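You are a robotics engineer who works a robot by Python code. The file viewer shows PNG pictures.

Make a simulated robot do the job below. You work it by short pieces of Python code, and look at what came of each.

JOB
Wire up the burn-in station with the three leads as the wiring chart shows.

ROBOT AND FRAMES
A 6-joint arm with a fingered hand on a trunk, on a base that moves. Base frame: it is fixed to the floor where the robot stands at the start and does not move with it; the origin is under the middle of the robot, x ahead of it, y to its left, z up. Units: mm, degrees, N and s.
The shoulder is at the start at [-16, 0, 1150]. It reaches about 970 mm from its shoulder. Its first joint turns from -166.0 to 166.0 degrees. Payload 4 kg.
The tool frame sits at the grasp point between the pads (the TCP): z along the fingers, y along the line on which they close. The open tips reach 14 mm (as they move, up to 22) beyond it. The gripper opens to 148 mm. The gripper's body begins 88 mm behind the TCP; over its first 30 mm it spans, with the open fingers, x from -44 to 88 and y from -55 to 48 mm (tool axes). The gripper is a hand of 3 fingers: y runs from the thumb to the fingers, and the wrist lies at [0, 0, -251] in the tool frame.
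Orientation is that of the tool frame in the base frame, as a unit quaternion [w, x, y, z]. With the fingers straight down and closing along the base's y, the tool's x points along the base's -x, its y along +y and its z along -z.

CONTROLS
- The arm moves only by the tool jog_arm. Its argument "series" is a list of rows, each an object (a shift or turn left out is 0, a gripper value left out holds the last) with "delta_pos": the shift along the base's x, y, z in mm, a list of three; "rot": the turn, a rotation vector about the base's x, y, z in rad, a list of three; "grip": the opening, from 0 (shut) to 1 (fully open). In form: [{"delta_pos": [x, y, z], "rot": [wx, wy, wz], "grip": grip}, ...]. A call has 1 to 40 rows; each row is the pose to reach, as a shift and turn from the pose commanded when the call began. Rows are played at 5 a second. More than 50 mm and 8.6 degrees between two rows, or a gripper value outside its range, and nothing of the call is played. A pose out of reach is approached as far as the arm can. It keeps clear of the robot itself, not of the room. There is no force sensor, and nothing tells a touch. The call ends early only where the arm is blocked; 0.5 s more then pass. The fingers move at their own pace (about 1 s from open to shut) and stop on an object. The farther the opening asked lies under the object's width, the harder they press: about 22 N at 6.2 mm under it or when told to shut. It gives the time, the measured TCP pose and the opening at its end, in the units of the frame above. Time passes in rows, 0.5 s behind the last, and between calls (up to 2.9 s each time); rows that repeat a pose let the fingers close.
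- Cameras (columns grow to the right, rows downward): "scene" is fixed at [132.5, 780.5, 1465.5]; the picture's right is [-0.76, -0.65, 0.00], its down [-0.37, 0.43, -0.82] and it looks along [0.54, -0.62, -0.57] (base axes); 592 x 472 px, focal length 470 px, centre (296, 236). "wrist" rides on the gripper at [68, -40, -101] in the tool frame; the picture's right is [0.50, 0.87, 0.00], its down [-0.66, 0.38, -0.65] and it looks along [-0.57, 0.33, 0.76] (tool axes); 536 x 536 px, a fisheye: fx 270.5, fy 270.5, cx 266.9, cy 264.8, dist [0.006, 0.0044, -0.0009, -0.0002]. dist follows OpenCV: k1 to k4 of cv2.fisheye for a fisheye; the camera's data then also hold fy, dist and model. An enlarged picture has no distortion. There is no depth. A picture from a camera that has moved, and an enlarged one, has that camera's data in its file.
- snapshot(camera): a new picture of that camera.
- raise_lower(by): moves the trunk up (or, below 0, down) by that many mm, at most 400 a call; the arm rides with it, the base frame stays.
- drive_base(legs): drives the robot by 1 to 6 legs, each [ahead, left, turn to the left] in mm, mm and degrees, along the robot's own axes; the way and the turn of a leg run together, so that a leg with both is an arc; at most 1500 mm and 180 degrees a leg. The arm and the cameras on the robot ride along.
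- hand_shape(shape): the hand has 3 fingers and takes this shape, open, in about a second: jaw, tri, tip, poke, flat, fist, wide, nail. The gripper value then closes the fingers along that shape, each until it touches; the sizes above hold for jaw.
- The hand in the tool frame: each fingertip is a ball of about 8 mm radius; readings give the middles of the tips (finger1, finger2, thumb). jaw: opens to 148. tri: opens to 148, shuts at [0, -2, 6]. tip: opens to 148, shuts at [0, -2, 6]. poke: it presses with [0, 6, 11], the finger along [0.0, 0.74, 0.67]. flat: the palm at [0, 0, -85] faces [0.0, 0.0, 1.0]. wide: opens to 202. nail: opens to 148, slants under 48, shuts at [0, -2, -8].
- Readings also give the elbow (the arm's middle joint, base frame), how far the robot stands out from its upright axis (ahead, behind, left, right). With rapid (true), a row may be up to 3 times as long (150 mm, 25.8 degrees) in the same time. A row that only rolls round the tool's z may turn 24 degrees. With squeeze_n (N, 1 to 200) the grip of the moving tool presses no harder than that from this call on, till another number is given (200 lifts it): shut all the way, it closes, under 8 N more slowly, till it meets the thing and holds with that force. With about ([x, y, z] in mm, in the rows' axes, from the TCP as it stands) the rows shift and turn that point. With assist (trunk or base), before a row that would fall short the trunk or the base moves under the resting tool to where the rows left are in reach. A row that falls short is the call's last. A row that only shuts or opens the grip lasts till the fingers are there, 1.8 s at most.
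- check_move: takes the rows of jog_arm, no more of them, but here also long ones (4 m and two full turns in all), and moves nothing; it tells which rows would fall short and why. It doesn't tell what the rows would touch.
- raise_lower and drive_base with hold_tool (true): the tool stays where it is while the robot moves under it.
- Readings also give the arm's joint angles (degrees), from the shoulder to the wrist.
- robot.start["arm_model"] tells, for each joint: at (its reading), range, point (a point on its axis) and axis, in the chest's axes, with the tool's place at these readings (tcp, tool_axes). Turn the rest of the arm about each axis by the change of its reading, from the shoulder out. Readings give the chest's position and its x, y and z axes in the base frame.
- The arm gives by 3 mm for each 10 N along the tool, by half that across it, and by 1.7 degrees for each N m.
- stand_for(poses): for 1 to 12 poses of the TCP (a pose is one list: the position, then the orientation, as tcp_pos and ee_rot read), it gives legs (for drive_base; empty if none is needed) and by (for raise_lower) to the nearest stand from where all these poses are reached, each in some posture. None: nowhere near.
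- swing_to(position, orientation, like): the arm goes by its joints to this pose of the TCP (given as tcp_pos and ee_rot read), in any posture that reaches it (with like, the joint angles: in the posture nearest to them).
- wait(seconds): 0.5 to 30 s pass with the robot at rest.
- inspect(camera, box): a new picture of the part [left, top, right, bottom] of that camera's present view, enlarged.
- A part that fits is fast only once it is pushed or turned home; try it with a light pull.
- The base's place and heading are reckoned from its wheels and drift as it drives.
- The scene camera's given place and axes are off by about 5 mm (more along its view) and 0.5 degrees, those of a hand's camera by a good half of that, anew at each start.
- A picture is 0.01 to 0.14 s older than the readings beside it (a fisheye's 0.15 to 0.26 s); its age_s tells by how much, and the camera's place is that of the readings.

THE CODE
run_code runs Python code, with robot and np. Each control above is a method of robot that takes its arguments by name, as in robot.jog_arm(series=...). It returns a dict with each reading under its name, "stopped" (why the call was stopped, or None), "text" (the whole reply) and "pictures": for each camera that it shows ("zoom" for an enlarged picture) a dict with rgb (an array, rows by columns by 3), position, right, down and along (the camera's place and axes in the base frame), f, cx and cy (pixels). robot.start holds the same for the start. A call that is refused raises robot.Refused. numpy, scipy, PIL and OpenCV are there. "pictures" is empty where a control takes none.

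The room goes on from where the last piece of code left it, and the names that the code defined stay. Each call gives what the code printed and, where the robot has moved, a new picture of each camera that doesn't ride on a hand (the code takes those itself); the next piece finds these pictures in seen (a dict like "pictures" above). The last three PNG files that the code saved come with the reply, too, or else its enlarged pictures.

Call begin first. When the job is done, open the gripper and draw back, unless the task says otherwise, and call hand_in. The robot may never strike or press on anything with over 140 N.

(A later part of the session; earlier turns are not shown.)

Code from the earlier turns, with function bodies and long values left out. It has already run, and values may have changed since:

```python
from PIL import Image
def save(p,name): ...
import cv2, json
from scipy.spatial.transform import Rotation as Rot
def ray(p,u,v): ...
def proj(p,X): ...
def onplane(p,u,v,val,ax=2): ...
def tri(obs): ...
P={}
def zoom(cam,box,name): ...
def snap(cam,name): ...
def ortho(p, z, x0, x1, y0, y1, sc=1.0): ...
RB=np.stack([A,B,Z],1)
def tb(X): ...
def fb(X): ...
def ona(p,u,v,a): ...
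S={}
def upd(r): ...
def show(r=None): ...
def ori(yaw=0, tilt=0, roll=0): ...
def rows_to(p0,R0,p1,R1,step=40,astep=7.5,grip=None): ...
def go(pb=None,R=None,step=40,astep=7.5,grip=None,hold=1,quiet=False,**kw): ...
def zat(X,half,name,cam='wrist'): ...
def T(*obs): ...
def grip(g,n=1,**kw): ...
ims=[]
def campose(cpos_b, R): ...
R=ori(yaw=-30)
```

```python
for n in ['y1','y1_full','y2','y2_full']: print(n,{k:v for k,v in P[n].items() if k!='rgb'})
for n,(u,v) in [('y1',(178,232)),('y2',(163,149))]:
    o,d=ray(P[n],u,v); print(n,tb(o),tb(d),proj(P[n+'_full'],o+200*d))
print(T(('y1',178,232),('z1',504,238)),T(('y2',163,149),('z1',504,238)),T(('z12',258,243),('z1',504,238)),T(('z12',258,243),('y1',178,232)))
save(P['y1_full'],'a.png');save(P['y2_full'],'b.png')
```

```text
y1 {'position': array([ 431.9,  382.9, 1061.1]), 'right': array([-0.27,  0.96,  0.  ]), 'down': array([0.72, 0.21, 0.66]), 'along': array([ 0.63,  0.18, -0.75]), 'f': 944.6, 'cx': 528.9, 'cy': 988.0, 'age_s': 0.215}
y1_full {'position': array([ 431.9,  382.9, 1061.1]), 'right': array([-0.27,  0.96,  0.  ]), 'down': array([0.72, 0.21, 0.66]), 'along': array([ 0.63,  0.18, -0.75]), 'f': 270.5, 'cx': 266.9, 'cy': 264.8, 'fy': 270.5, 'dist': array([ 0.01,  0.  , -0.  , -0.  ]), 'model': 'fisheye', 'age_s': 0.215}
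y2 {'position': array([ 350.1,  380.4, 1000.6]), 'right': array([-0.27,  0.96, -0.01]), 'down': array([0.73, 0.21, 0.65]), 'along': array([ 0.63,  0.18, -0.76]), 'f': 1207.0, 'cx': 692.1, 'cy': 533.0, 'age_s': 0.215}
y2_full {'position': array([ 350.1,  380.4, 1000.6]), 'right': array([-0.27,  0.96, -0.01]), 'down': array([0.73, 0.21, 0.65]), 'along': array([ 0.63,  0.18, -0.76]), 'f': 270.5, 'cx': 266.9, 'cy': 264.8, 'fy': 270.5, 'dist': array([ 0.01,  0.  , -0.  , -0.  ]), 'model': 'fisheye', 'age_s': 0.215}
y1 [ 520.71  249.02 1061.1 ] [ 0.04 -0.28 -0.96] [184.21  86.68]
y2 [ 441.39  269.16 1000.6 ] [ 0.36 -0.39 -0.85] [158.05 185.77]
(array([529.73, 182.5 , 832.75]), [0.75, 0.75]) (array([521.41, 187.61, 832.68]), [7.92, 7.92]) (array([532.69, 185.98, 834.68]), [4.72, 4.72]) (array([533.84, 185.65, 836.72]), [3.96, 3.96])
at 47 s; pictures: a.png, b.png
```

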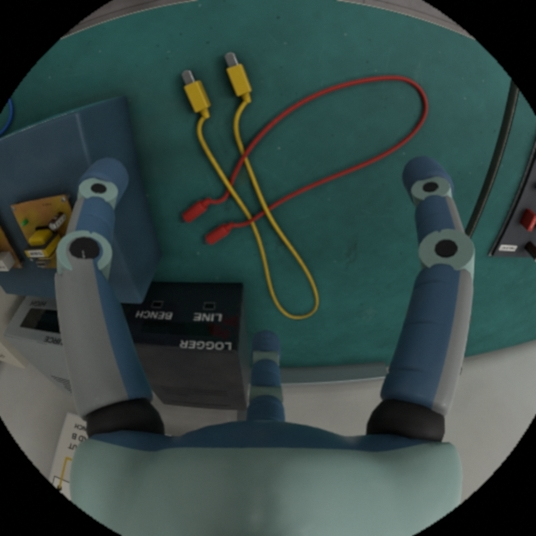

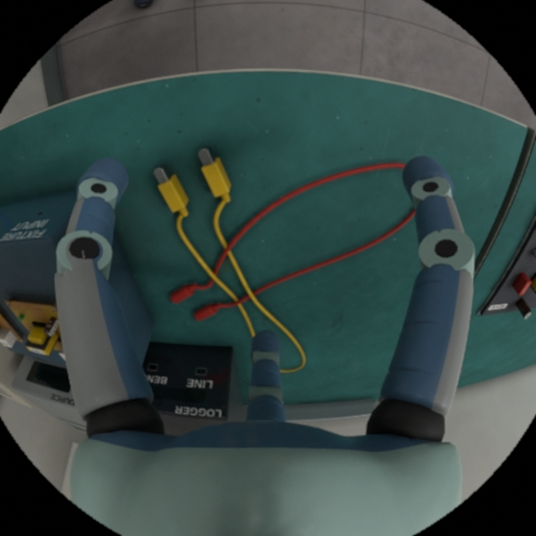

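```python
def settle(t=0.8):
    return upd(robot.wait(seconds=t))
def go(pb=None,R=None,step=40,astep=7.5,grip=None,hold=1,quiet=False,wait=0.8,**kw):
    p1=S['p'] if pb is None else fb(pb); R1=S['R'] if R is None else R
    rows=rows_to(S['p'],S['R'],p1,R1,step,astep,grip)
    rows+= [rows[-1]]*hold
    assert len(rows)<=40,len(rows)
    r=upd(robot.jog_arm(series=rows,**kw)); st=r['stopped']
    if wait: r=settle(wait); r['stopped']=st
    if not quiet or st: show()
    return r
def zoom(cam,box,name,sv=True):
    r=robot.inspect(camera=cam,box=[int(round(b)) for b in box]); p=r['pictures']['zoom']; p['tp']=S['p'].copy(); p['tR']=S['R'].copy(); p['cam']=cam; P[name]=p
    if sv: save(p,name+'.png')
    return p
def snap(cam,name,sv=True):
    r=robot.snapshot(camera=cam); p=r['pictures'][cam]; p['tp']=S['p'].copy(); p['tR']=S['R'].copy(); p['cam']=cam; P[name]=p
    if sv: save(p,name+'.png')
    return p
def zat(X,half,name,cam='wrist',sv=True):
    p=snap(cam,name+'_full',False)
    u,v=proj(p,fb(X)); H,W=p['rgb'].shape[:2]
    hx=half*(W/H if cam=='scene' else 1)
    u=np.clip(u,hx,W-hx); v=np.clip(v,half,H-half)
    return zoom(cam,[u-hx,v-half,u+hx,v+half],name,sv)
settle()
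cal=[]
tgt=np.array([600,-15,900.])
poses=[([430,-20,960],(-30,10,0)),([480,-120,1020],(0,5,0)),([500,80,1020],(-60,5,0)),([600,-20,1050],(-30,-10,0)),([620,-130,1040],(25,-10,10)),([520,-20,1030],(-20,0,-15)),([600,90,1050],(-75,-5,0)),([450,0,1000],(-30,15,12))]
for i,(p,o) in enumerate(poses):
    go(p,ori(*o),wait=1.2)
    zat(tgt,100,'c%d'%i,sv=False); cal.append('c%d'%i)
Image.fromarray(np.vstack([np.hstack([P[n]['rgb'] for n in cal[:2]]),np.hstack([P[n]['rgb'] for n in cal[2:4]])])).save('m1.png')
Image.fromarray(np.vstack([np.hstack([P[n]['rgb'] for n in cal[4:6]]),np.hstack([P[n]['rgb'] for n in cal[6:8]])])).save('m2.png')
```

```text
t 49.5 tcp(b) [428.56 -20.11 959.7 ] x [-0.85  0.49 -0.17] z [ 0.15 -0.08 -0.98] w 147.7 stop None J [-8.2, 11.3, 0.0, 135.3, -20.1, 20.5, -33.2]
t 52.4 tcp(b) [ 480.78 -120.59 1022.1 ] x [-1.    0.   -0.08] z [ 0.08  0.   -1.  ] w 147.7 stop None J [10.7, 11.4, 0.0, 119.5, 3.2, 38.6, -102.6]
t 55.7 tcp(b) [ 501.55   80.99 1019.1 ] x [-0.5   0.86 -0.09] z [ 0.04 -0.08 -1.  ] w 147.7 stop None J [-19.3, 17.8, 0.0, 110.1, -9.9, 46.1, -3.6]
t 58.4 tcp(b) [ 597.93  -20.09 1050.2 ] x [-0.85  0.49  0.17] z [-0.15  0.09 -0.98] w 147.7 stop None J [-0.4, 31.6, 0.0, 80.2, 5.3, 71.0, -61.6]
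t 61.9 tcp(b) [ 619.58 -131.06 1038.5 ] x [-0.88 -0.44  0.17] z [-0.23  0.08 -0.97] w 147.7 stop None J [9.8, 40.7, 0.0, 66.0, 3.5, 81.3, -126.3]
t 65.0 tcp(b) [ 520.74  -18.97 1031.7 ] x [-0.94  0.35 -0.  ] z [-0.09 -0.24 -0.97] w 147.7 stop None J [-10.5, 21.6, 0.0, 102.3, -16.3, 59.0, -49.5]
t 68.3 tcp(b) [ 600.12   89.87 1050.6 ] x [-0.26  0.96  0.09] z [-0.03  0.09 -1.  ] w 147.7 stop None J [-12.1, 29.1, 0.0, 84.4, 4.6, 61.1, -5.2]
t 71.5 tcp(b) [450.58   0.11 998.8 ] x [-0.81  0.53 -0.25] z [ 0.32  0.04 -0.94] w 147.7 stop None J [-7.0, 4.5, 0.0, 138.3, -3.3, 12.2, -48.3]
at 71 s; pictures: scene, m1.png, m2.png
```

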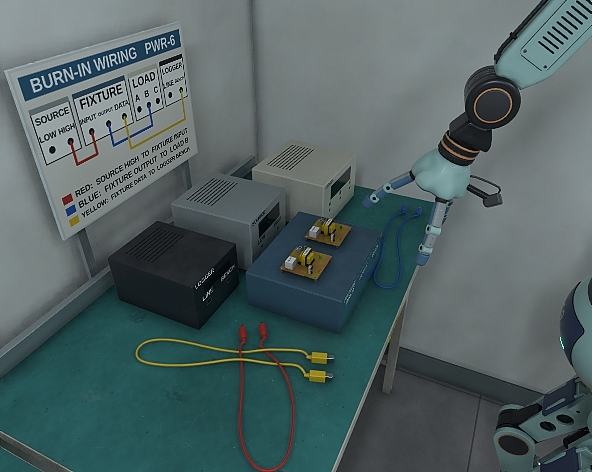

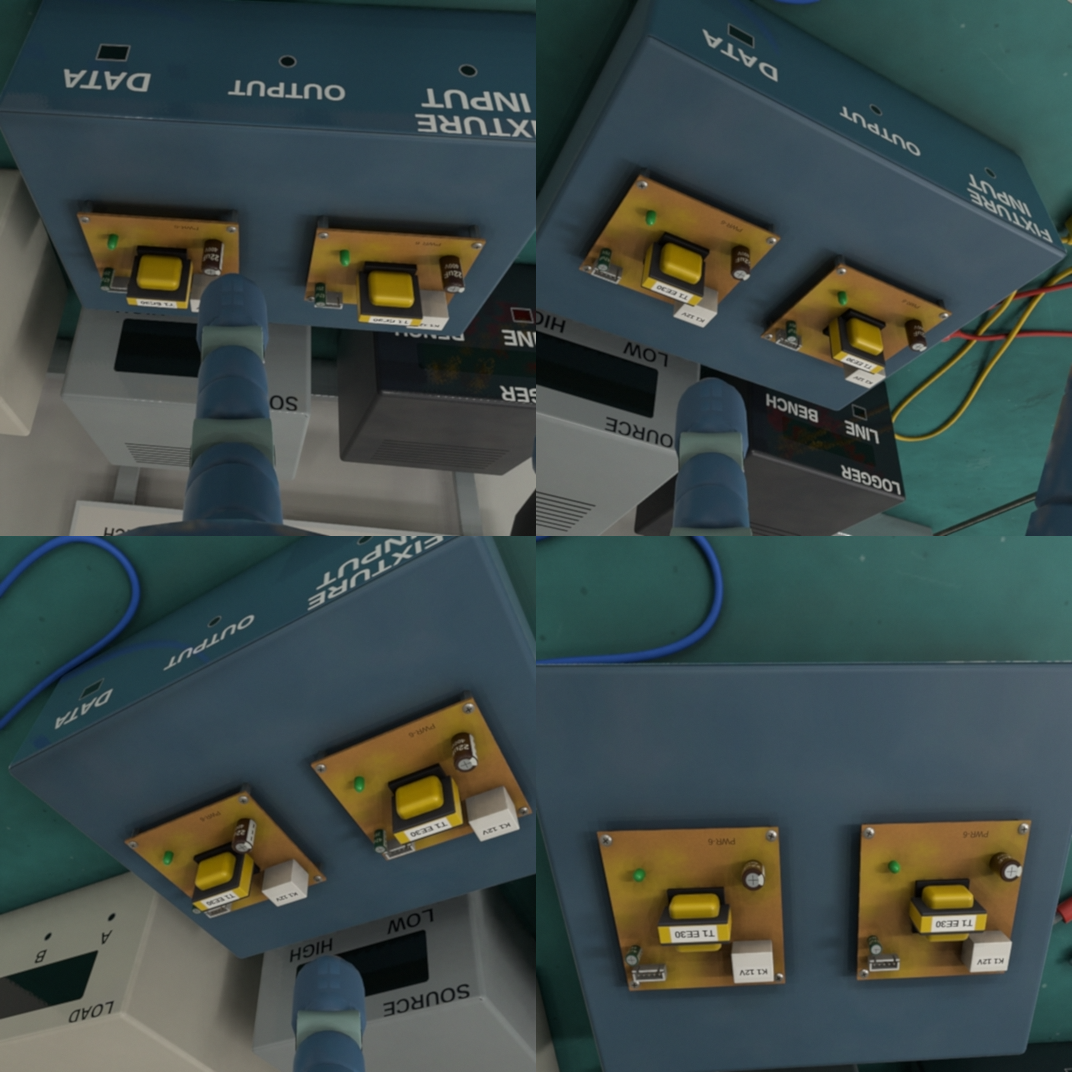

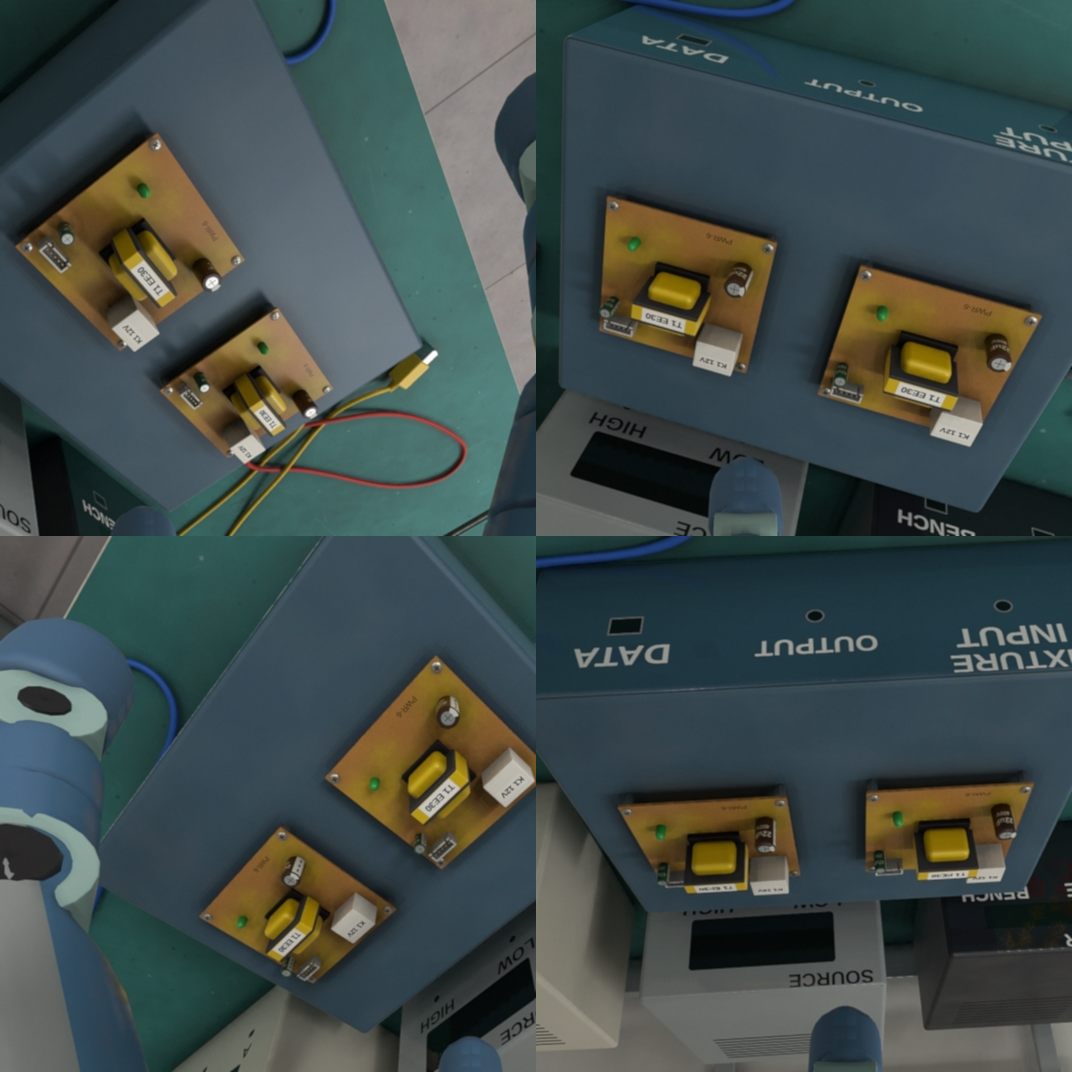

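```python
obs={
'c0':((0,0),dict(DATA=(113,52),OUT=(288,61),INP=(468,70),s1=(85,219),s2=(233,229),s3=(324,235),s4=(478,244),L1=(112,242),L2=(345,258),LINE=(521,315))),
'c1':((536,0),dict(DATA=(741,36),OUT=(875,109),INP=(991,172),s1=(643,184),s2=(772,240),s3=(842,270),s4=(946,315),L1=(651,218),L2=(843,298),LINE=(860,412))),
'c2':((0,536),dict(DATA=(92,688),OUT=(214,621),s1=(132,841),s2=(244,799),s3=(321,767),s4=(469,708),L1=(168,858),L2=(359,784),A=(112,917))),
'c3':((536,536),dict(s1=(607,839),s2=(773,836),s3=(869,833),s4=(1023,829),L1=(638,875),L2=(894,867))),
'c4':((0,0),dict(s1=(156,145),s2=(237,260),s3=(275,316),s4=(328,388),L1=(144,190),L2=(263,348),BENCH=(100,500))),
'c5':((536,0),dict(DATA=(694,40),OUT=(867,83),INP=(1049,128),s1=(613,205),s2=(768,248),s3=(866,274),s4=(1032,320),L1=(634,244),L2=(882,313),BENCH=(936,506))),
'c6':((0,536),dict(s1=(207,916),s2=(282,836),s3=(335,777),s4=(437,667),L1=(242,922),L2=(375,785),HIGH=(437,999),LOW=(513,939))),
'c7':((536,536),dict(DATA=(625,626),OUT=(815,616),INP=(1003,606),s1=(626,810),s2=(783,803),s3=(873,797),s4=(1026,790),L1=(661,832),L2=(898,819))),
'z4':((0,0),dict(s1=(479,116),s2=(444,168),s3=(424,199),s4=(383,259),L1=(454,116),L2=(396,199),A=(422,65))),
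'z6':((0,0),dict(HIGH=(349,220),LOW=(242,342))),
'z7':((0,0),dict(BENCH=(365,192),LINE=(210,361))),
'z2':((0,0),dict(DATA=(97,438))),
}
for n in ['z4','z6','z7','z2','z1','s0']: P[n]['cam']='scene'
O=[(n,k,u-o[0],v-o[1]) for n,(o,d) in obs.items() for k,(u,v) in d.items()]
from scipy.optimize import least_squares
def corr(p,d):
    q=dict(p); M=np.stack([p['right'],p['down'],p['along']],1); U,_,Vt=np.linalg.svd(M); M=U@Vt
    q['position']=np.array(p['position'])+M@d[:3]; M2=M@Rot.from_rotvec(d[3:6]).as_matrix()
    q['right'],q['down'],q['along']=M2[:,0],M2[:,1],M2[:,2]; return q
def bundle(O,sp=0.3,sr=0.001,verbose=True):
    keys=sorted({k for _,k,_,_ in O}); views=sorted({n for n,_,_,_ in O if P[n]['cam']=='wrist'})
    X0=np.array([tri([(P[n],u,v) for n,kk,u,v in O if kk==k])[0] for k in keys])
    def res(x):
        dw,ds=x[:6],x[6:12]; dv=x[12:12+6*len(views)].reshape(-1,6); X=x[12+6*len(views):].reshape(-1,3)
        C={n:(corr(P[n],dw+dv[views.index(n)]) if n in views else corr(P[n],ds)) for n in {o[0] for o in O}}
        r=[(proj(C[n],X[keys.index(k)])-[u,v])/0.8 for n,k,u,v in O]
        return np.concatenate(r+[dw[:3]/3,dw[3:]/0.006,ds[:3]/8,ds[3:]/0.012,(dv[:,:3]/sp).ravel(),(dv[:,3:]/sr).ravel()])
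    s=least_squares(res,np.concatenate([np.zeros(12+6*len(views)),X0.ravel()]),x_scale='jac')
    x=s.x; cov=np.linalg.inv(s.jac.T@s.jac); sd=np.sqrt(np.diag(cov))
    r=s.fun[:2*len(O)].reshape(-1,2)*0.8
    if verbose:
        print('rms',np.sqrt((r**2).mean()),'cost',2*s.cost,'dof',len(s.fun)-len(x))
        print('wrist',x[:3],np.degrees(x[3:6]),'sd',sd[:3],np.degrees(sd[3:6])); print('scene',x[6:9],np.degrees(x[9:12]),'sd',sd[6:9],np.degrees(sd[9:12]))
        for n,d in zip(views,x[12:12+6*len(views)].reshape(-1,6)): print(n,d[:3],np.degrees(d[3:]))
        for o,e in zip(O,r):
            if np.abs(e).max()>2: print(o,e)
    X={k:tb(v) for k,v in zip(keys,x[12+6*len(views):].reshape(-1,3))}
    return x[:6],x[6:12],X
dw,ds,X=bundle(O)
for k,v in X.items(): print(k,v)
```

```text
rms 0.5598982965653637 cost 112.61414581924743 dof 120
wrist [ 1.62 -1.46 -2.5 ] [0.19 0.06 0.27] sd [0.95 0.91 1.38] [0.13 0.15 0.14]
scene [1.97 4.45 1.6 ] [-0.37 -0.07 -0.04] sd [3.55 3.5  3.92] [0.21 0.21 0.18]
c0 [ 0.09 -0.35  0.03] [0.06 0.05 0.05]
c1 [-0.11 -0.23  0.14] [ 0.06 -0.07  0.05]
c2 [ 0.22  0.28 -0.01] [-0.08  0.04 -0.05]
c3 [ 0.44  0.09 -0.01] [-0.01  0.09 -0.  ]
c4 [ 0.19 -0.06 -0.13] [-0.01  0.03  0.01]
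c5 [-0.19  0.54 -0.15] [-0.08 -0.04  0.01]
c6 [-0.35 -0.13  0.01] [ 0.03 -0.06 -0.01]
c7 [-0.28 -0.16  0.09] [ 0.03 -0.04 -0.05]
A [ 684.83 -225.09  847.04]
BENCH [770.56 110.89 846.83]
DATA [526.02 -85.71 846.56]
HIGH [765.76 -99.33 846.26]
INP [525.71  74.15 846.77]
L1 [606.04 -87.7  899.32]
L2 [606.05  28.24 899.41]
LINE [771.41 180.7  846.44]
LOW [764.29 -18.55 847.39]
OUT [526.07  -5.79 846.36]
s1 [590.53 -99.44 896.3 ]
s2 [591.05 -27.12 896.3 ]
s3 [590.8   16.44 896.27]
s4 [590.7   88.39 896.57]
at 71 s; pictures: none, as the robot has not moved
```

```python
CAL={'wrist':dw,'scene':ds}
def C(n):
    p=P[n] if isinstance(n,str) else n
    return corr(p,CAL[p['cam']])
def T(*obs):
    X,e=tri([(C(n),u,v) for n,u,v in obs]); return tb(X),e
def onz(n,u,v,z): return tb(onplane(C(n),u,v,z))
def onA(n,u,v,a): return ona(C(n),u,v,a)
def pj(n,Xb): return proj(C(n),fb(Xb))
def mosaic(names,fn,cols=2):
    ims=[np.asarray(P[n]['rgb'] if isinstance(n,str) else n).astype(np.uint8) for n in names]
    H=max(i.shape[0] for i in ims);W=max(i.shape[1] for i in ims)
    rows=int(np.ceil(len(ims)/cols)); M=np.zeros((H*rows,W*cols,3),np.uint8)
    for k,i in enumerate(ims): M[(k//cols)*H:(k//cols)*H+i.shape[0],(k%cols)*W:(k%cols)*W+i.shape[1]]=i
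    Image.fromarray(M).save(fn)
go([500,200,1000],ori(-30))
go([530,290,900],ori(-30),wait=1.2); zat([540,205,815],55,'y1',sv=False); zat([665,180,813],45,'r1',sv=False)
go([640,270,900],ori(-30),wait=1.2); zat([540,205,815],55,'y2',sv=False); zat([665,180,813],45,'r2',sv=False)
go([620,260,930],ori(-90),wait=1.2); zat([540,205,815],55,'y3',sv=False); zat([665,180,813],45,'r3',sv=False)
mosaic(['y1','y2','y3'],'m1.png'); mosaic(['r1','r2','r3'],'m2.png')
```

```text
t 74.0 tcp(b) [ 499.61  200.45 1000.8 ] x [-0.87  0.5  -0.01] z [ 0.01  0.   -1.  ] w 147.7 stop None J [-29.8, 25.7, 0.0, 100.6, -4.2, 48.3, -27.4]
t 76.5 tcp(b) [531.41 289.96 899.  ] x [-0.87  0.5  -0.  ] z [-0. -0. -1.] w 147.7 stop None J [-35.3, 45.0, 0.0, 84.2, -4.9, 46.3, -21.2]
t 78.8 tcp(b) [638.35 269.28 899.2 ] x [-0.87  0.5  -0.  ] z [-0. -0. -1.] w 147.7 stop None J [-28.4, 56.9, 0.0, 58.0, -3.4, 60.1, -29.7]
t 82.0 tcp(b) [619.06 260.04 931.  ] x [0.   1.   0.01] z [ 0.01  0.01 -1.  ] w 147.7 stop None J [-28.6, 50.3, 0.0, 66.4, -3.1, 57.9, 30.3]
at 82 s; pictures: scene, m1.png, m2.png
```

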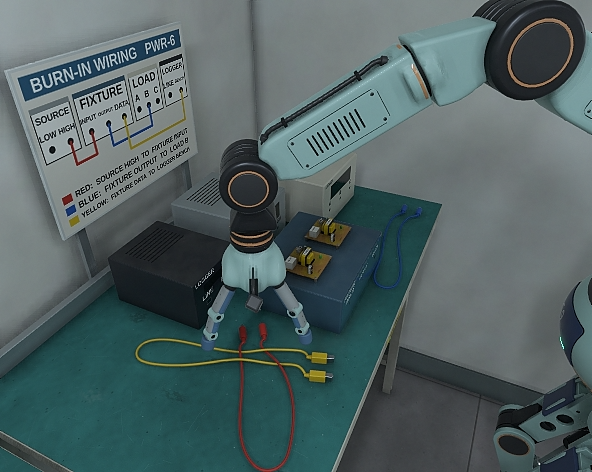

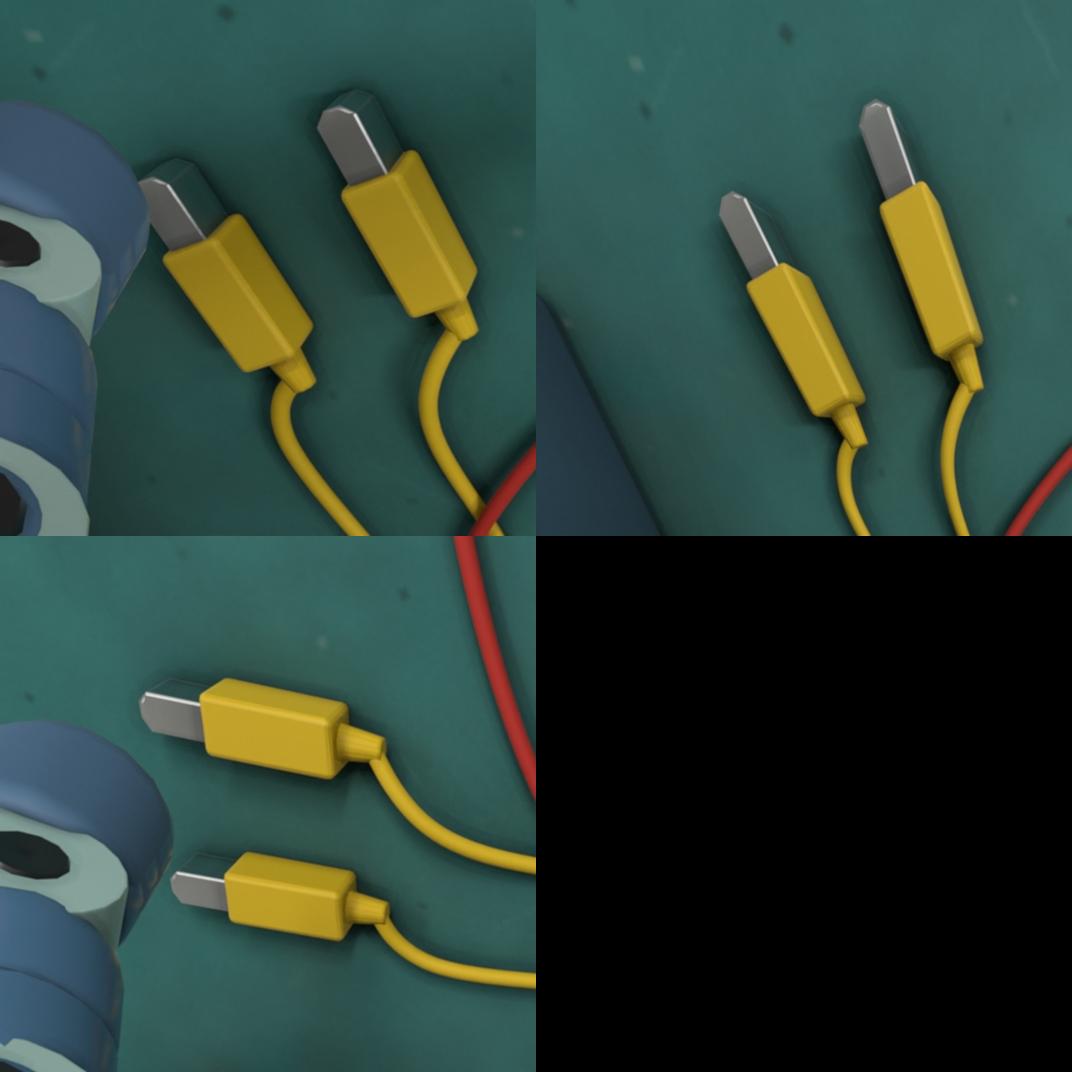

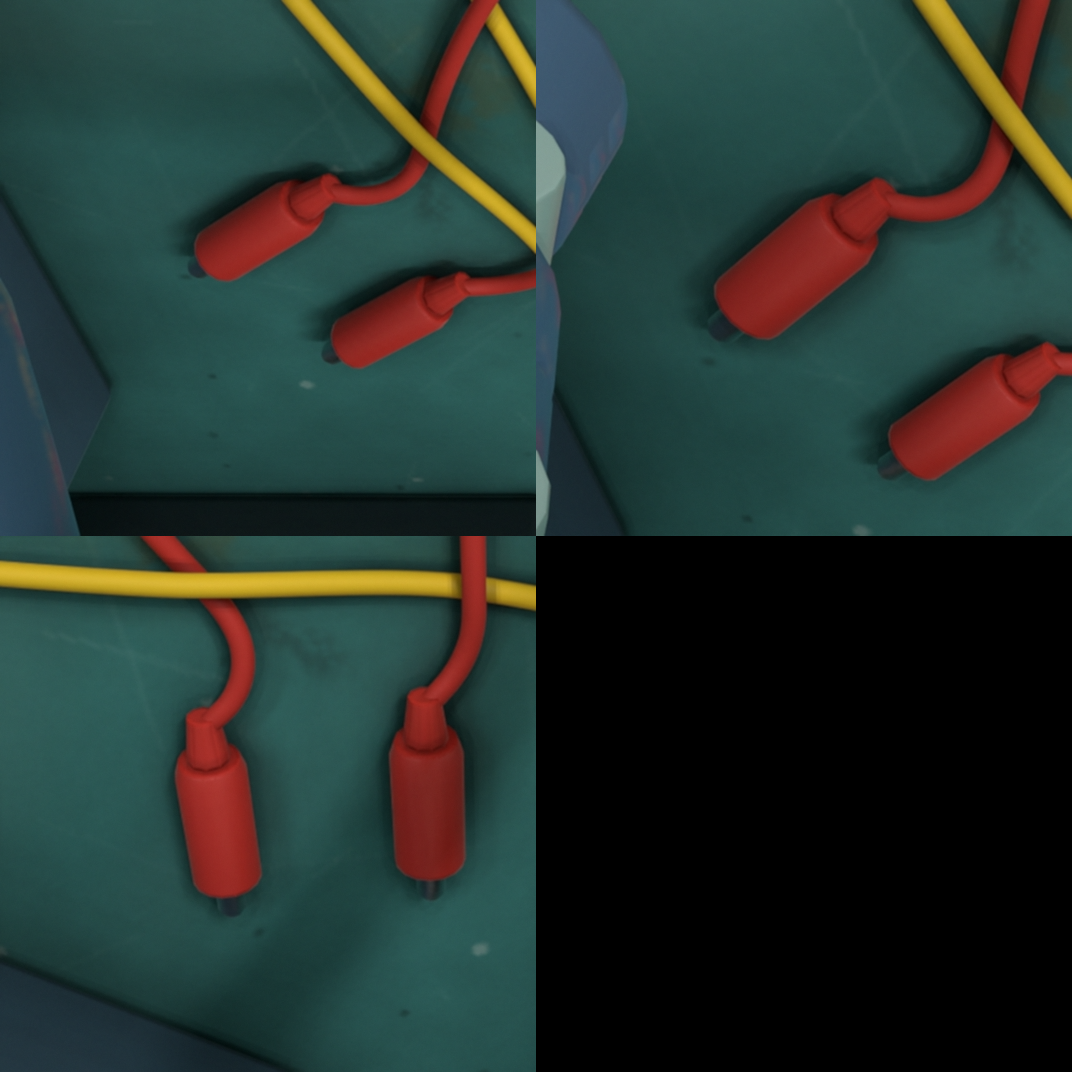

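```python
print('table',T(('y1',225,12),('y2',250,33)),T(('y1',33,36),('y2',100,63)),T(('y1',517,232),('y2',477,300),('y3',322,106)))
print('table',T(('r1',307,385),('r2',325,530),('r3',479,412)),T(('r1',213,377),('r2',211,519),('r3',404,477)))
for n,o in dict(FL=[(342,191),(344,205),(206,218)],FR=[(392,172),(388,181),(200,156)],BR=[(458,303),(436,342),(328,180)],BL=[(413,318),(398,357),(330,243)],bFR=[(414,151),(404,203),(224,143)],bBR=[(477,272),(447,342),(347,168)],
   mL=[(351,184),(350,199),(203,205)],mR=[(388,171),(379,184),(201,168)],tip=[(336,106),(339,101),(140,171)],rel=[(467,334),(438,387),(383,212)]).items():
    print(n,T(('y1',*o[0]),('y2',*o[1]),('y3',*o[2])))
print('redA rel',T(('r1',331,186),('r2',344,191),('r3',203,182)),'tip',T(('r1',196,270),('r2',184,330),('r3',231,372)))
print('redB rel',T(('r1',462,284),('r2',513,356),('r3',424,161)),'tip',T(('r1',330,355),('r2',352,469),('r3',430,355)))
for u,v in [(319,215),(288,214),(387,220),(273,272),(373,278)]: pass
for u,v in [(618-536-8,618-536),(642-536,617-536),(641-536,634-536),(608-536,635-536)]: print('DATA',onA('c7',u,v,526))
for u,v in [(288,214),(387,220),(273,272),(373,278)]: print('DATA',onA('f2',u,v,526))
for u,v in [(285,228),(344,236),(310,209),(319,255)]: print('INP',onA('f3',u,v,526))
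for u,v in [(390,230),(464,225),(395,335),(466,330)]: print('red',onz('r3',u,v,813))
```

```text
table (array([487.39, 201.74, 801.8 ]), [0.06, 0.06]) (array([491.1 , 165.48, 801.77]), [0.08, 0.08]) (array([528.05, 248.39, 801.29]), [0.1, 0.62, 0.7])
table (array([723.41, 166.32, 801.44]), [0.17, 0.51, 0.41]) (array([720.45, 143.48, 801.24]), [0.16, 0.49, 0.5])
FL (array([514.75, 219.34, 815.21]), [0.46, 0.6, 1.0])
FR (array([511.19, 230.51, 814.84]), [0.68, 0.73, 0.56])
BR (array([536.82, 238.27, 814.87]), [0.89, 0.36, 1.08])
BL (array([540.18, 227.29, 815.54]), [0.51, 0.08, 0.55])
bFR (array([511.51, 231.14, 802.73]), [0.28, 0.83, 0.82])
bBR (array([536.3 , 238.87, 801.93]), [0.06, 0.59, 0.64])
mL (array([513.62, 221.12, 814.47]), [0.39, 0.4, 0.64])
mR (array([511.48, 228.44, 813.89]), [0.34, 0.59, 0.8])
tip (array([500.25, 221.79, 813.94]), [0.36, 0.77, 1.11])
rel (array([546.75, 236.28, 809.04]), [0.14, 1.03, 0.92])
redA rel (array([647.15, 191.37, 806.79]), [0.29, 0.66, 0.61]) tip (array([672.16, 156.48, 808.06]), [0.24, 0.63, 0.46])
redB rel (array([678.14, 213.96, 807.23]), [0.08, 0.44, 0.38]) tip (array([702.78, 178.75, 808.06]), [0.18, 0.62, 0.56])
DATA [526.   -92.37 841.24]
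DATA [526.   -78.7  841.71]
DATA [526.   -78.02 852.19]
DATA [526.   -91.85 851.7 ]
Traceback (most recent call last):
  File "code16", line 11, in <module>
    for u,v in [(288,214),(387,220),(273,272),(373,278)]: print('DATA',onA('f2',u,v,526))
                                                                       ~~~^^^^^^^^^^^^^^
  File "code15", line 9, in onA
    def onA(n,u,v,a): return ona(C(n),u,v,a)
                                 ~^^^
  File "code15", line 5, in C
    return corr(p,CAL[p['cam']])
                      ~^^^^^^^
KeyError: 'cam'
at 82 s; pictures: none, as the robot has not moved
```

```python
for n in ['f1','f2','f3','z9','z10','z11','z12','z3','z8']: P[n]['cam']='wrist'
for u,v in [(288,214),(387,220),(273,272),(373,278)]: print('DATA',onA('f2',u,v,526))
for u,v in [(285,228),(344,236),(310,209),(319,255)]: print('INP',onA('f3',u,v,526))
for u,v in [(390,230),(464,225),(395,335),(466,330)]: print('red',onz('r3',u,v,807.5))
go([540,220,1080],ori(-90))
pb=np.array([520,200,1100.]); cs=C('s0')['position']; d=fb(pb)-cs; d/=np.linalg.norm(d)
x=-d; z=np.array([0,0,-1.]); z-=x*(z@x); z/=np.linalg.norm(z); Rs=np.stack([x,np.cross(z,x),z],1)
print(RB.T@Rs)
print(robot.check_move(series=rows_to(S['p'],S['R'],fb(pb),Rs))['text'])
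```

```text
DATA [526.   -92.5  840.62]
DATA [526.   -78.   840.63]
DATA [526.   -92.16 851.29]
DATA [526.   -77.87 851.24]
INP [526.    70.77 845.19]
INP [526.    78.65 845.96]
INP [526.    74.72 841.56]
INP [526.    74.72 849.52]
red [681.17 198.66 807.5 ]
red [691.98 206.01 807.5 ]
red [695.05 178.65 807.5 ]
red [705.95 186.19 807.5 ]
t 84.3 tcp(b) [ 541.6   219.93 1078.8 ] x [-0.  1. -0.] z [-0. -0. -1.] w 147.7 stop None J [-29.7, 26.8, 0.0, 84.0, -3.4, 64.2, 31.3]
[[-0.28  0.94 -0.18]
 [ 0.79  0.33  0.52]
 [ 0.55 -0.   -0.83]]
every row is in reach
fingertips at the last pose, as now bent (base frame): [[442.0, 411.0, 1135.0], [510.0, 313.0, 1056.0], [375.0, 291.0, 1096.0]]
at 84 s; pictures: scene
```

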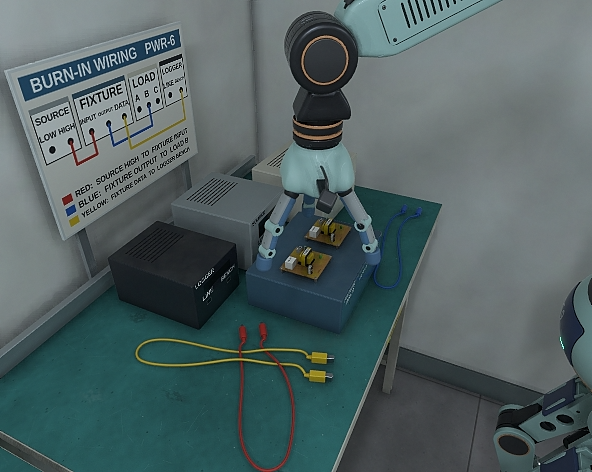

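```python
go(pb,Rs,wait=1.2)
def tw(Xt,p=None):
    p=p or {'tp':S['p'],'tR':S['R']}
    return p['tp']+p['tR']@np.array(Xt,float)
def gridimg(n,x=0):
    p=C(n); im=np.asarray(p['rgb']).astype(np.uint8).copy()
    for y in range(-80,81,10):
        a=proj(p,tw([x,y,-100],p));b=proj(p,tw([x,y,20],p)); cv2.line(im,tuple(int(round(k)) for k in a),tuple(int(round(k)) for k in b),(255,255,0) if y==0 else ((255,255,255) if y%50==0 else (160,160,160)),1)
    for z in range(-100,21,10):
        a=proj(p,tw([x,-80,z],p));b=proj(p,tw([x,80,z],p)); cv2.line(im,tuple(int(round(k)) for k in a),tuple(int(round(k)) for k in b),(255,255,0) if z==0 else ((255,255,255) if z%50==0 else (160,160,160)),1)
    return cv2.addWeighted(im,.5,np.asarray(p['rgb']).astype(np.uint8),.5,0)
ims=[]
for sh,w in [('tip',14),('jaw',18),('nail',14),('tri',18),('poke',None),('fist',None),('flat',None),('nail',30)]:
    r=upd(robot.hand_shape(shape=sh))
    if w is not None: r=grip(w/148,2)
    r=settle(0.5); print(sh,w,r['width'],r['fingertips'])
    zat(tb(tw([0,0,-35])),50,'hp_%s%s'%(sh,w),'scene',False); ims.append(gridimg('hp_%s%s'%(sh,w)))
mosaic(ims[:4],'m1.png'); mosaic(ims[4:],'m2.png')
```

```text
t 87.2 tcp(b) [ 519.39  199.78 1099.8 ] x [-0.27  0.79  0.55] z [-0.18  0.52 -0.84] w 147.7 stop None J [-13.3, 22.6, 0.0, 93.5, 35.1, 66.4, -22.4]
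tip 14 14.2 [[12.9, 6.1, 5.6], [-12.9, 7.0, 6.5], [-0.3, -14.7, 6.2]]
jaw 18 18.2 [[14.0, 8.3, 5.9], [-15.2, 9.8, 6.2], [0.7, -16.2, 6.2]]
nail 14 13.8 [[12.4, 8.4, -9.0], [-12.7, 6.6, -8.1], [0.2, -14.8, -7.8]]
tri 18 17.7 [[15.1, 7.0, 5.9], [-13.8, 8.3, 5.2], [0.5, -17.6, 6.3]]
poke None 0.0 [[17.8, 9.4, -31.8], [-16.1, 8.5, -33.3], [0.1, 0.4, 5.9]]
fist None 0.0 [[-17.5, -9.3, -21.1], [15.4, -18.0, -43.1], [-0.4, 38.6, -41.8]]
flat None 0.0 [[12.7, 12.6, 14.7], [-16.0, 8.6, 15.3], [0.0, 34.8, -11.8]]
nail 30 30.8 [[20.3, 12.1, -7.9], [-19.9, 11.3, -8.5], [-0.3, -23.1, -8.4]]
at 114 s; pictures: scene, m1.png, m2.png
```

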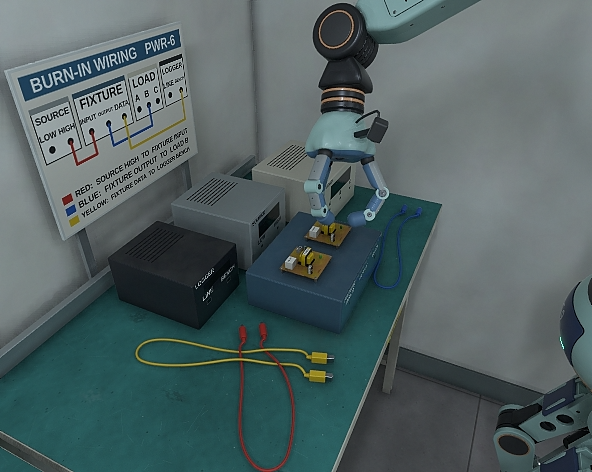

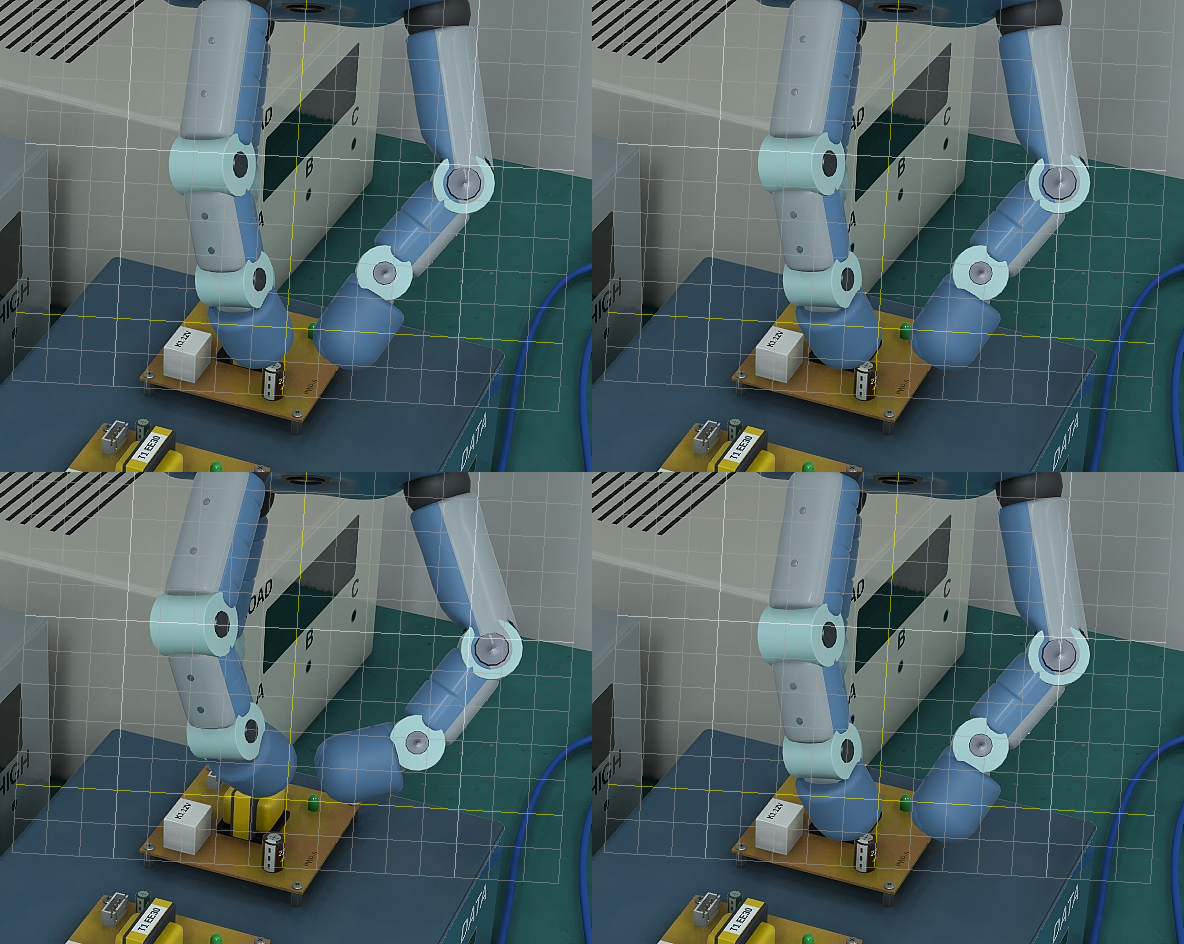

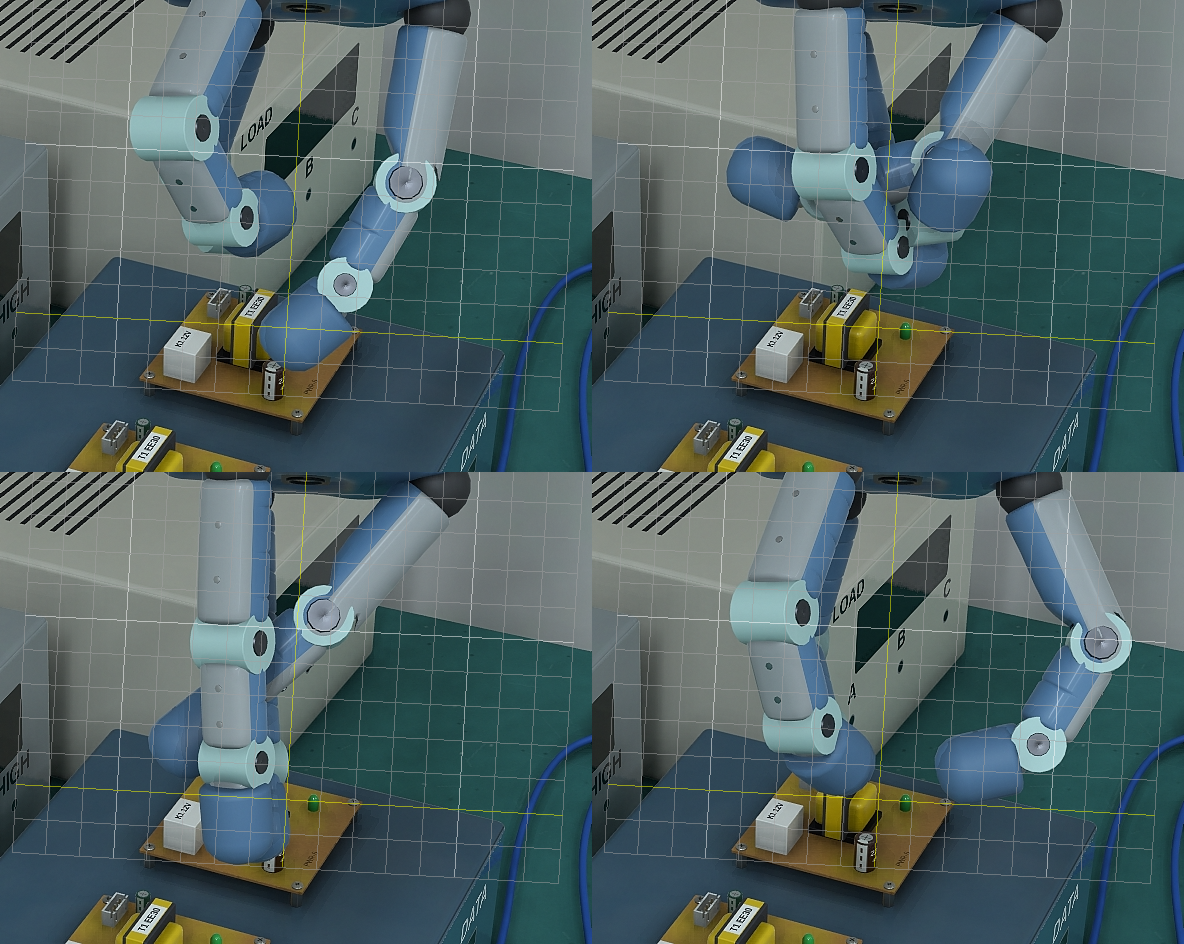

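```python
print('BL',T(('c4',172,511),('c5',427,510),('c3',487,517)))
print('BR',T(('c5',23,386),('c6',363,496),('c2',241,423)))
print('FR',T(('c5',31,38),('c6',103,307),('c2',11,235)))
print('FL',T(('c4',424,346),('c1',1066-536,255)))
print('srcTL',T(('c3',1023-536,1072-536),('c0',310,430)) , T(('z6',163,191),('c7',886-536,990-536)))
upd(robot.hand_shape(shape='jaw'))
go([500,0,1060],ori(-60))
go([520,-290,960],ori(-30),wait=1.2); zat([685,-280,860],80,'l1',sv=False); zat([510,-370,808],45,'b1',sv=False); snap('wrist','w5')
go([560,-330,930],ori(-90),wait=1.2); zat([685,-280,860],80,'l2',sv=False); zat([510,-370,808],45,'b2',sv=False)
mosaic(['l1','l2','b1','b2'],'m1.png')
```

```text
BL (array([718.91, 109.75, 891.54]), [0.55, 2.94, 2.75])
BR (array([ 724.48, -129.48,  884.23]), [0.54, 0.28, 0.68])
FR (array([ 528.44, -126.89,  875.49]), [4.7, 11.95, 7.48])
FL (array([527.86, 117.42, 886.03]), [0.0, 0.0])
srcTL (array([656.04,  38.06, 980.55]), [26.34, 26.34]) (array([763.82,  25.26, 934.  ]), [0.79, 0.79])
t 118.0 tcp(b) [ 501.71    0.63 1060.8 ] x [-0.5   0.86  0.01] z [-0.01  0.01 -1.  ] w 146.8 stop None J [-6.0, 12.6, 0.0, 109.3, -0.3, 52.5, -23.9]
t 121.3 tcp(b) [ 518.33 -291.15  957.7 ] x [-0.86  0.5  -0.01] z [ 0.01 -0.   -1.  ] w 146.8 stop None J [28.2, 31.2, 0.0, 99.1, 4.0, 44.2, -90.4]
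t 124.6 tcp(b) [ 559.99 -329.42  932.9 ] x [-0.  1.  0.] z [-0.01  0.   -1.  ] w 146.8 stop None J [29.5, 40.8, 0.0, 85.4, 3.9, 49.1, -31.9]
at 125 s; pictures: scene, w5.png, m1.png
```

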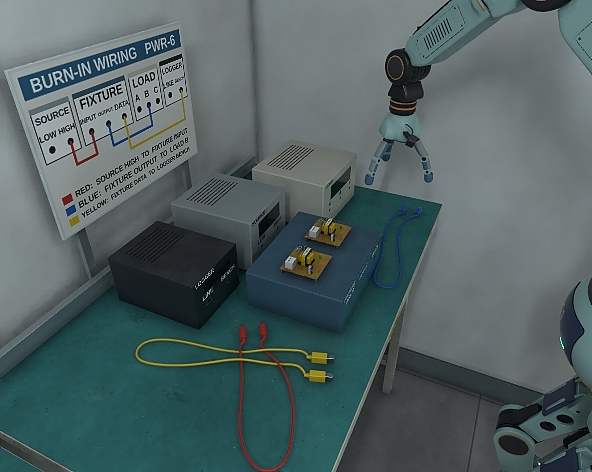

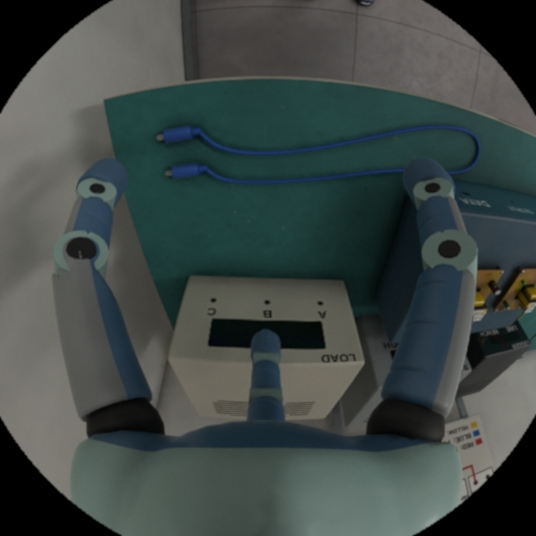

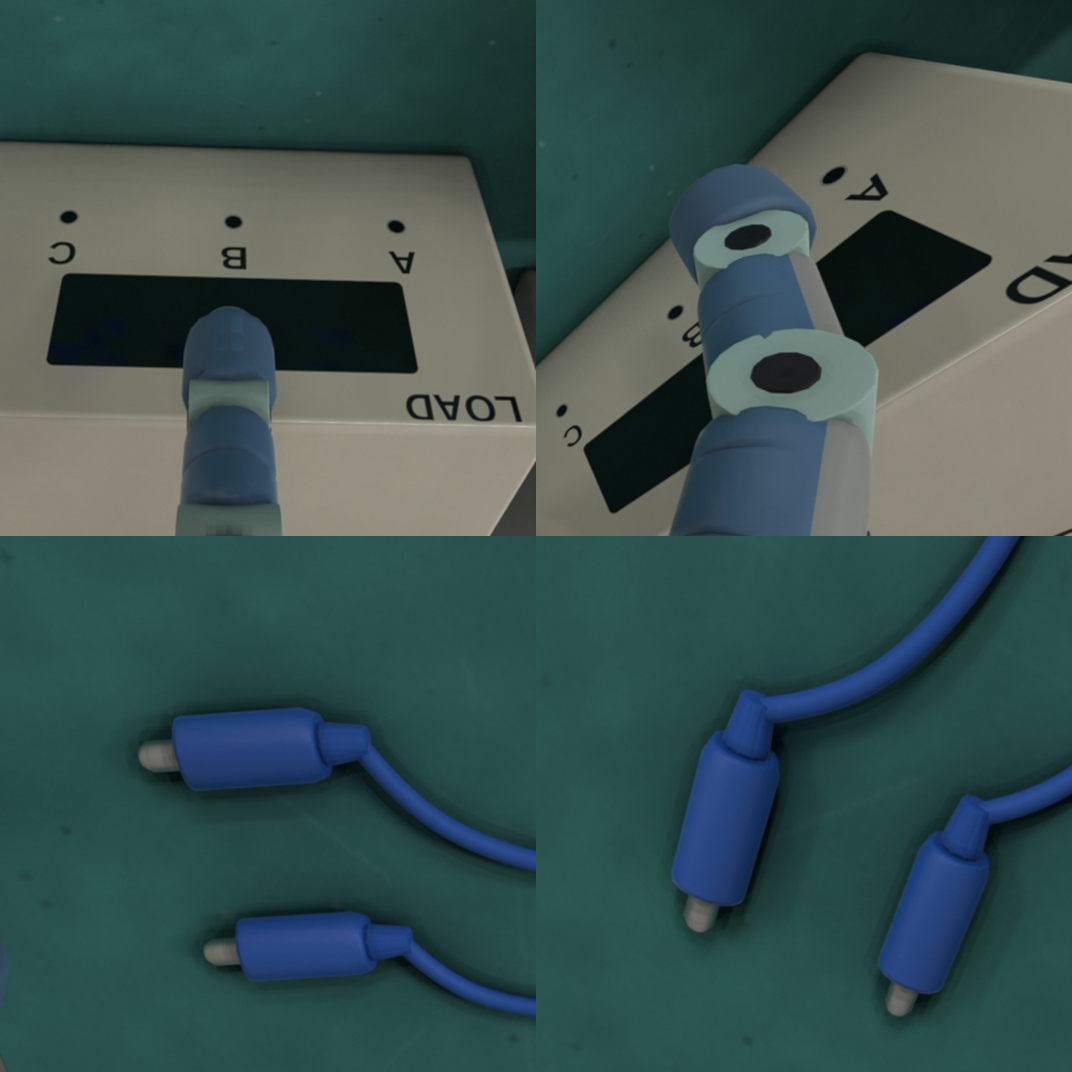

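```python
print('A',T(('l1',396,227),('l2',834-536,176)));print('B',T(('l1',233,221.5),('l2',675-536,312)));print('C',T(('l1',68.5,217),('l2',562-536,411)))
print('load bottom FL',T(('l1',470,156),('l2',866-536,52)), 'top', onA('l1',100,415,684),onA('l1',530,426,684))
print('tip',T(('b1',139,221),('b2',698-536,933-536)),'rel',T(('b1',368,203),('b2',755-536,696-536)))
print('tip2',T(('b1',204,418),('b2',895-536,1016-536)),'rel',T(('b1',412,402),('b2',974-536,800-536)))
for u,v in [(139,221),(178,220),(172,217),(318,210),(368,203),(240,175),(244,251),(160,205),(162,237),(364,189),(366,218),(325,186),(328,228)]: print((u,v),onz('b1',u,v,808))
for u,v in [(105,99),(270,78),(500,125),(480,148),(450,172),(300,180)]: print((u,v),onz('w5',u,v,802))
```

```text
A (array([ 691.97, -223.54,  840.55]), [0.48, 0.48])
B (array([ 688.27, -290.44,  840.37]), [0.39, 0.39])
C (array([ 685.75, -357.62,  839.92]), [0.6, 0.6])
load bottom FL (array([ 698.93, -181.58,  792.17]), [0.86, 0.86]) top [ 684.   -333.64  926.26] [ 684.   -194.85  930.71]
tip (array([ 493.67, -400.6 ,  798.88]), [1.29, 1.29]) rel (array([ 490.08, -352.21,  800.94]), [0.89, 0.89])
tip2 (array([ 533.53, -397.63,  800.5 ]), [1.03, 1.03]) rel (array([ 529.73, -349.49,  801.64]), [0.83, 0.83])
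(139, 221) [ 490.96 -395.48  808.  ]
(178, 220) [ 490.84 -387.72  808.  ]
(172, 217) [ 490.3  -388.75  808.  ]
(318, 210) [ 489.31 -359.71  808.  ]
(368, 203) [ 488.17 -349.66  808.  ]
(240, 175) [ 483.13 -373.46  808.  ]
(244, 251) [ 496.56 -376.13  808.  ]
(160, 205) [ 488.17 -390.47  808.  ]
(162, 237) [ 493.87 -391.8   808.  ]
(364, 189) [ 485.73 -349.99  808.  ]
(366, 218) [ 490.81 -350.54  808.  ]
(325, 186) [ 485.15 -357.46  808.  ]
(328, 228) [ 492.53 -358.41  808.  ]
(105, 99) [ 441.49 -448.21  802.  ]
(270, 78) [ 442.03 -285.78  802.  ]
(500, 125) [448.74 -20.21 802.  ]
(480, 148) [483.52 -43.36 802.  ]
(450, 172) [520.4  -79.03 802.  ]
(300, 180) [ 544.74 -255.43  802.  ]
at 125 s; pictures: none, as the robot has not moved
```

```python
O2=O+[('l1','A',396,227),('l2','A',298,176),('l1','B',233,221.5),('l2','B',139,312),('l1','C',68.5,217),('l2','C',26,411),
('y1','k1',225,12),('y2','k1',250,33),('y1','k2',33,36),('y2','k2',100,63),('y1','k3',517,232),('y2','k3',477,300),('y3','k3',322,106),
('r1','k4',307,385),('r2','k4',325,530),('r3','k4',479,412),('r1','k5',213,377),('r2','k5',211,519),('r3','k5',404,477),
('b1','t1',139,221),('b2','t1',162,397),('b1','t2',204,418),('b2','t2',359,480),('c2','B',48,400),
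('f2','DATA',330,246),('f3','INP',314.5,232),('z9','HIGH',215,294),('z9','LOW',307,339),('z9','BENCH',428,407),('z9','A',96,78)][:-4]
dw2,ds2,X2=bundle(O2,sp=0.4,sr=0.0015)
for k,v in X2.items(): print(k,v)
```

```text
rms 0.4778807627014416 cost 110.41924514261888 dof 145
wrist [ 0.26 -1.71 -2.39] [0.21 0.2  0.17] sd [0.72 0.91 1.08] [0.12 0.13 0.09]
scene [4.11 4.22 0.92] [-0.41 -0.19 -0.14] sd [3.01 3.26 3.14] [0.19 0.17 0.15]
b1 [-0.31  0.2   0.  ] [-0.03 -0.05 -0.06]
b2 [ 0.02 -0.35 -0.12] [ 0.07 -0.01  0.04]
c0 [ 0.07 -0.45  0.04] [0.1  0.07 0.09]
c1 [ 0.03 -0.32  0.16] [ 0.09 -0.08  0.09]
c2 [0.28 0.24 0.01] [-0.08  0.08 -0.08]
c3 [0.54 0.15 0.  ] [-0.02  0.15 -0.01]
c4 [ 0.27 -0.19 -0.24] [0.01 0.05 0.02]
c5 [-0.02  0.51 -0.15] [-0.07 -0.02  0.01]
c6 [-0.18 -0.06  0.14] [ 0.03 -0.03 -0.02]
c7 [-0.2  -0.26  0.06] [ 0.06 -0.03 -0.06]
f2 [-0.25  0.05 -0.05] [-0.01 -0.06 -0.  ]
f3 [-0.1   0.16  0.03] [-0.04 -0.02  0.01]
l1 [ 0.07  0.28 -0.01] [-0.07  0.02 -0.  ]
l2 [-0.19 -0.02  0.07] [ 0.   -0.04 -0.01]
r1 [ 0.04  0.03 -0.  ] [-0.01  0.01 -0.01]
r2 [-0.07 -0.02 -0.05] [ 0.   -0.02  0.01]
r3 [ 0.04 -0.04  0.02] [ 0.01  0.01 -0.  ]
y1 [-0.01  0.07 -0.13] [ 0.   -0.01 -0.02]
y2 [ 0.04 -0.04  0.19] [-0.03  0.01  0.02]
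y3 [-0.08  0.02 -0.02] [-0.   -0.01 -0.01]
A [ 685.39 -225.21  846.35]
B [ 682.3  -290.25  845.81]
BENCH [770.4  111.11 846.11]
C [ 682.15 -356.56  843.1 ]
DATA [526.12 -86.43 845.86]
HIGH [766.27 -99.49 845.37]
INP [525.45  73.68 845.93]
L1 [606.28 -88.27 898.61]
L2 [605.95  27.81 898.77]
LINE [771.15 180.9  845.61]
LOW [764.58 -18.64 846.51]
OUT [525.93  -6.47 845.71]
k1 [487.55 200.42 801.22]
k2 [491.36 164.15 801.2 ]
k3 [527.72 247.52 801.5 ]
k4 [722.85 166.2  801.54]
k5 [719.84 143.51 801.48]
s1 [ 590.79 -100.06  895.6 ]
s2 [591.09 -27.66 895.64]
s3 [590.71  15.94 895.63]
s4 [590.39  88.   895.98]
t1 [ 493.28 -400.71  799.87]
t2 [ 532.91 -397.68  801.41]
at 125 s; pictures: none, as the robot has not moved
```

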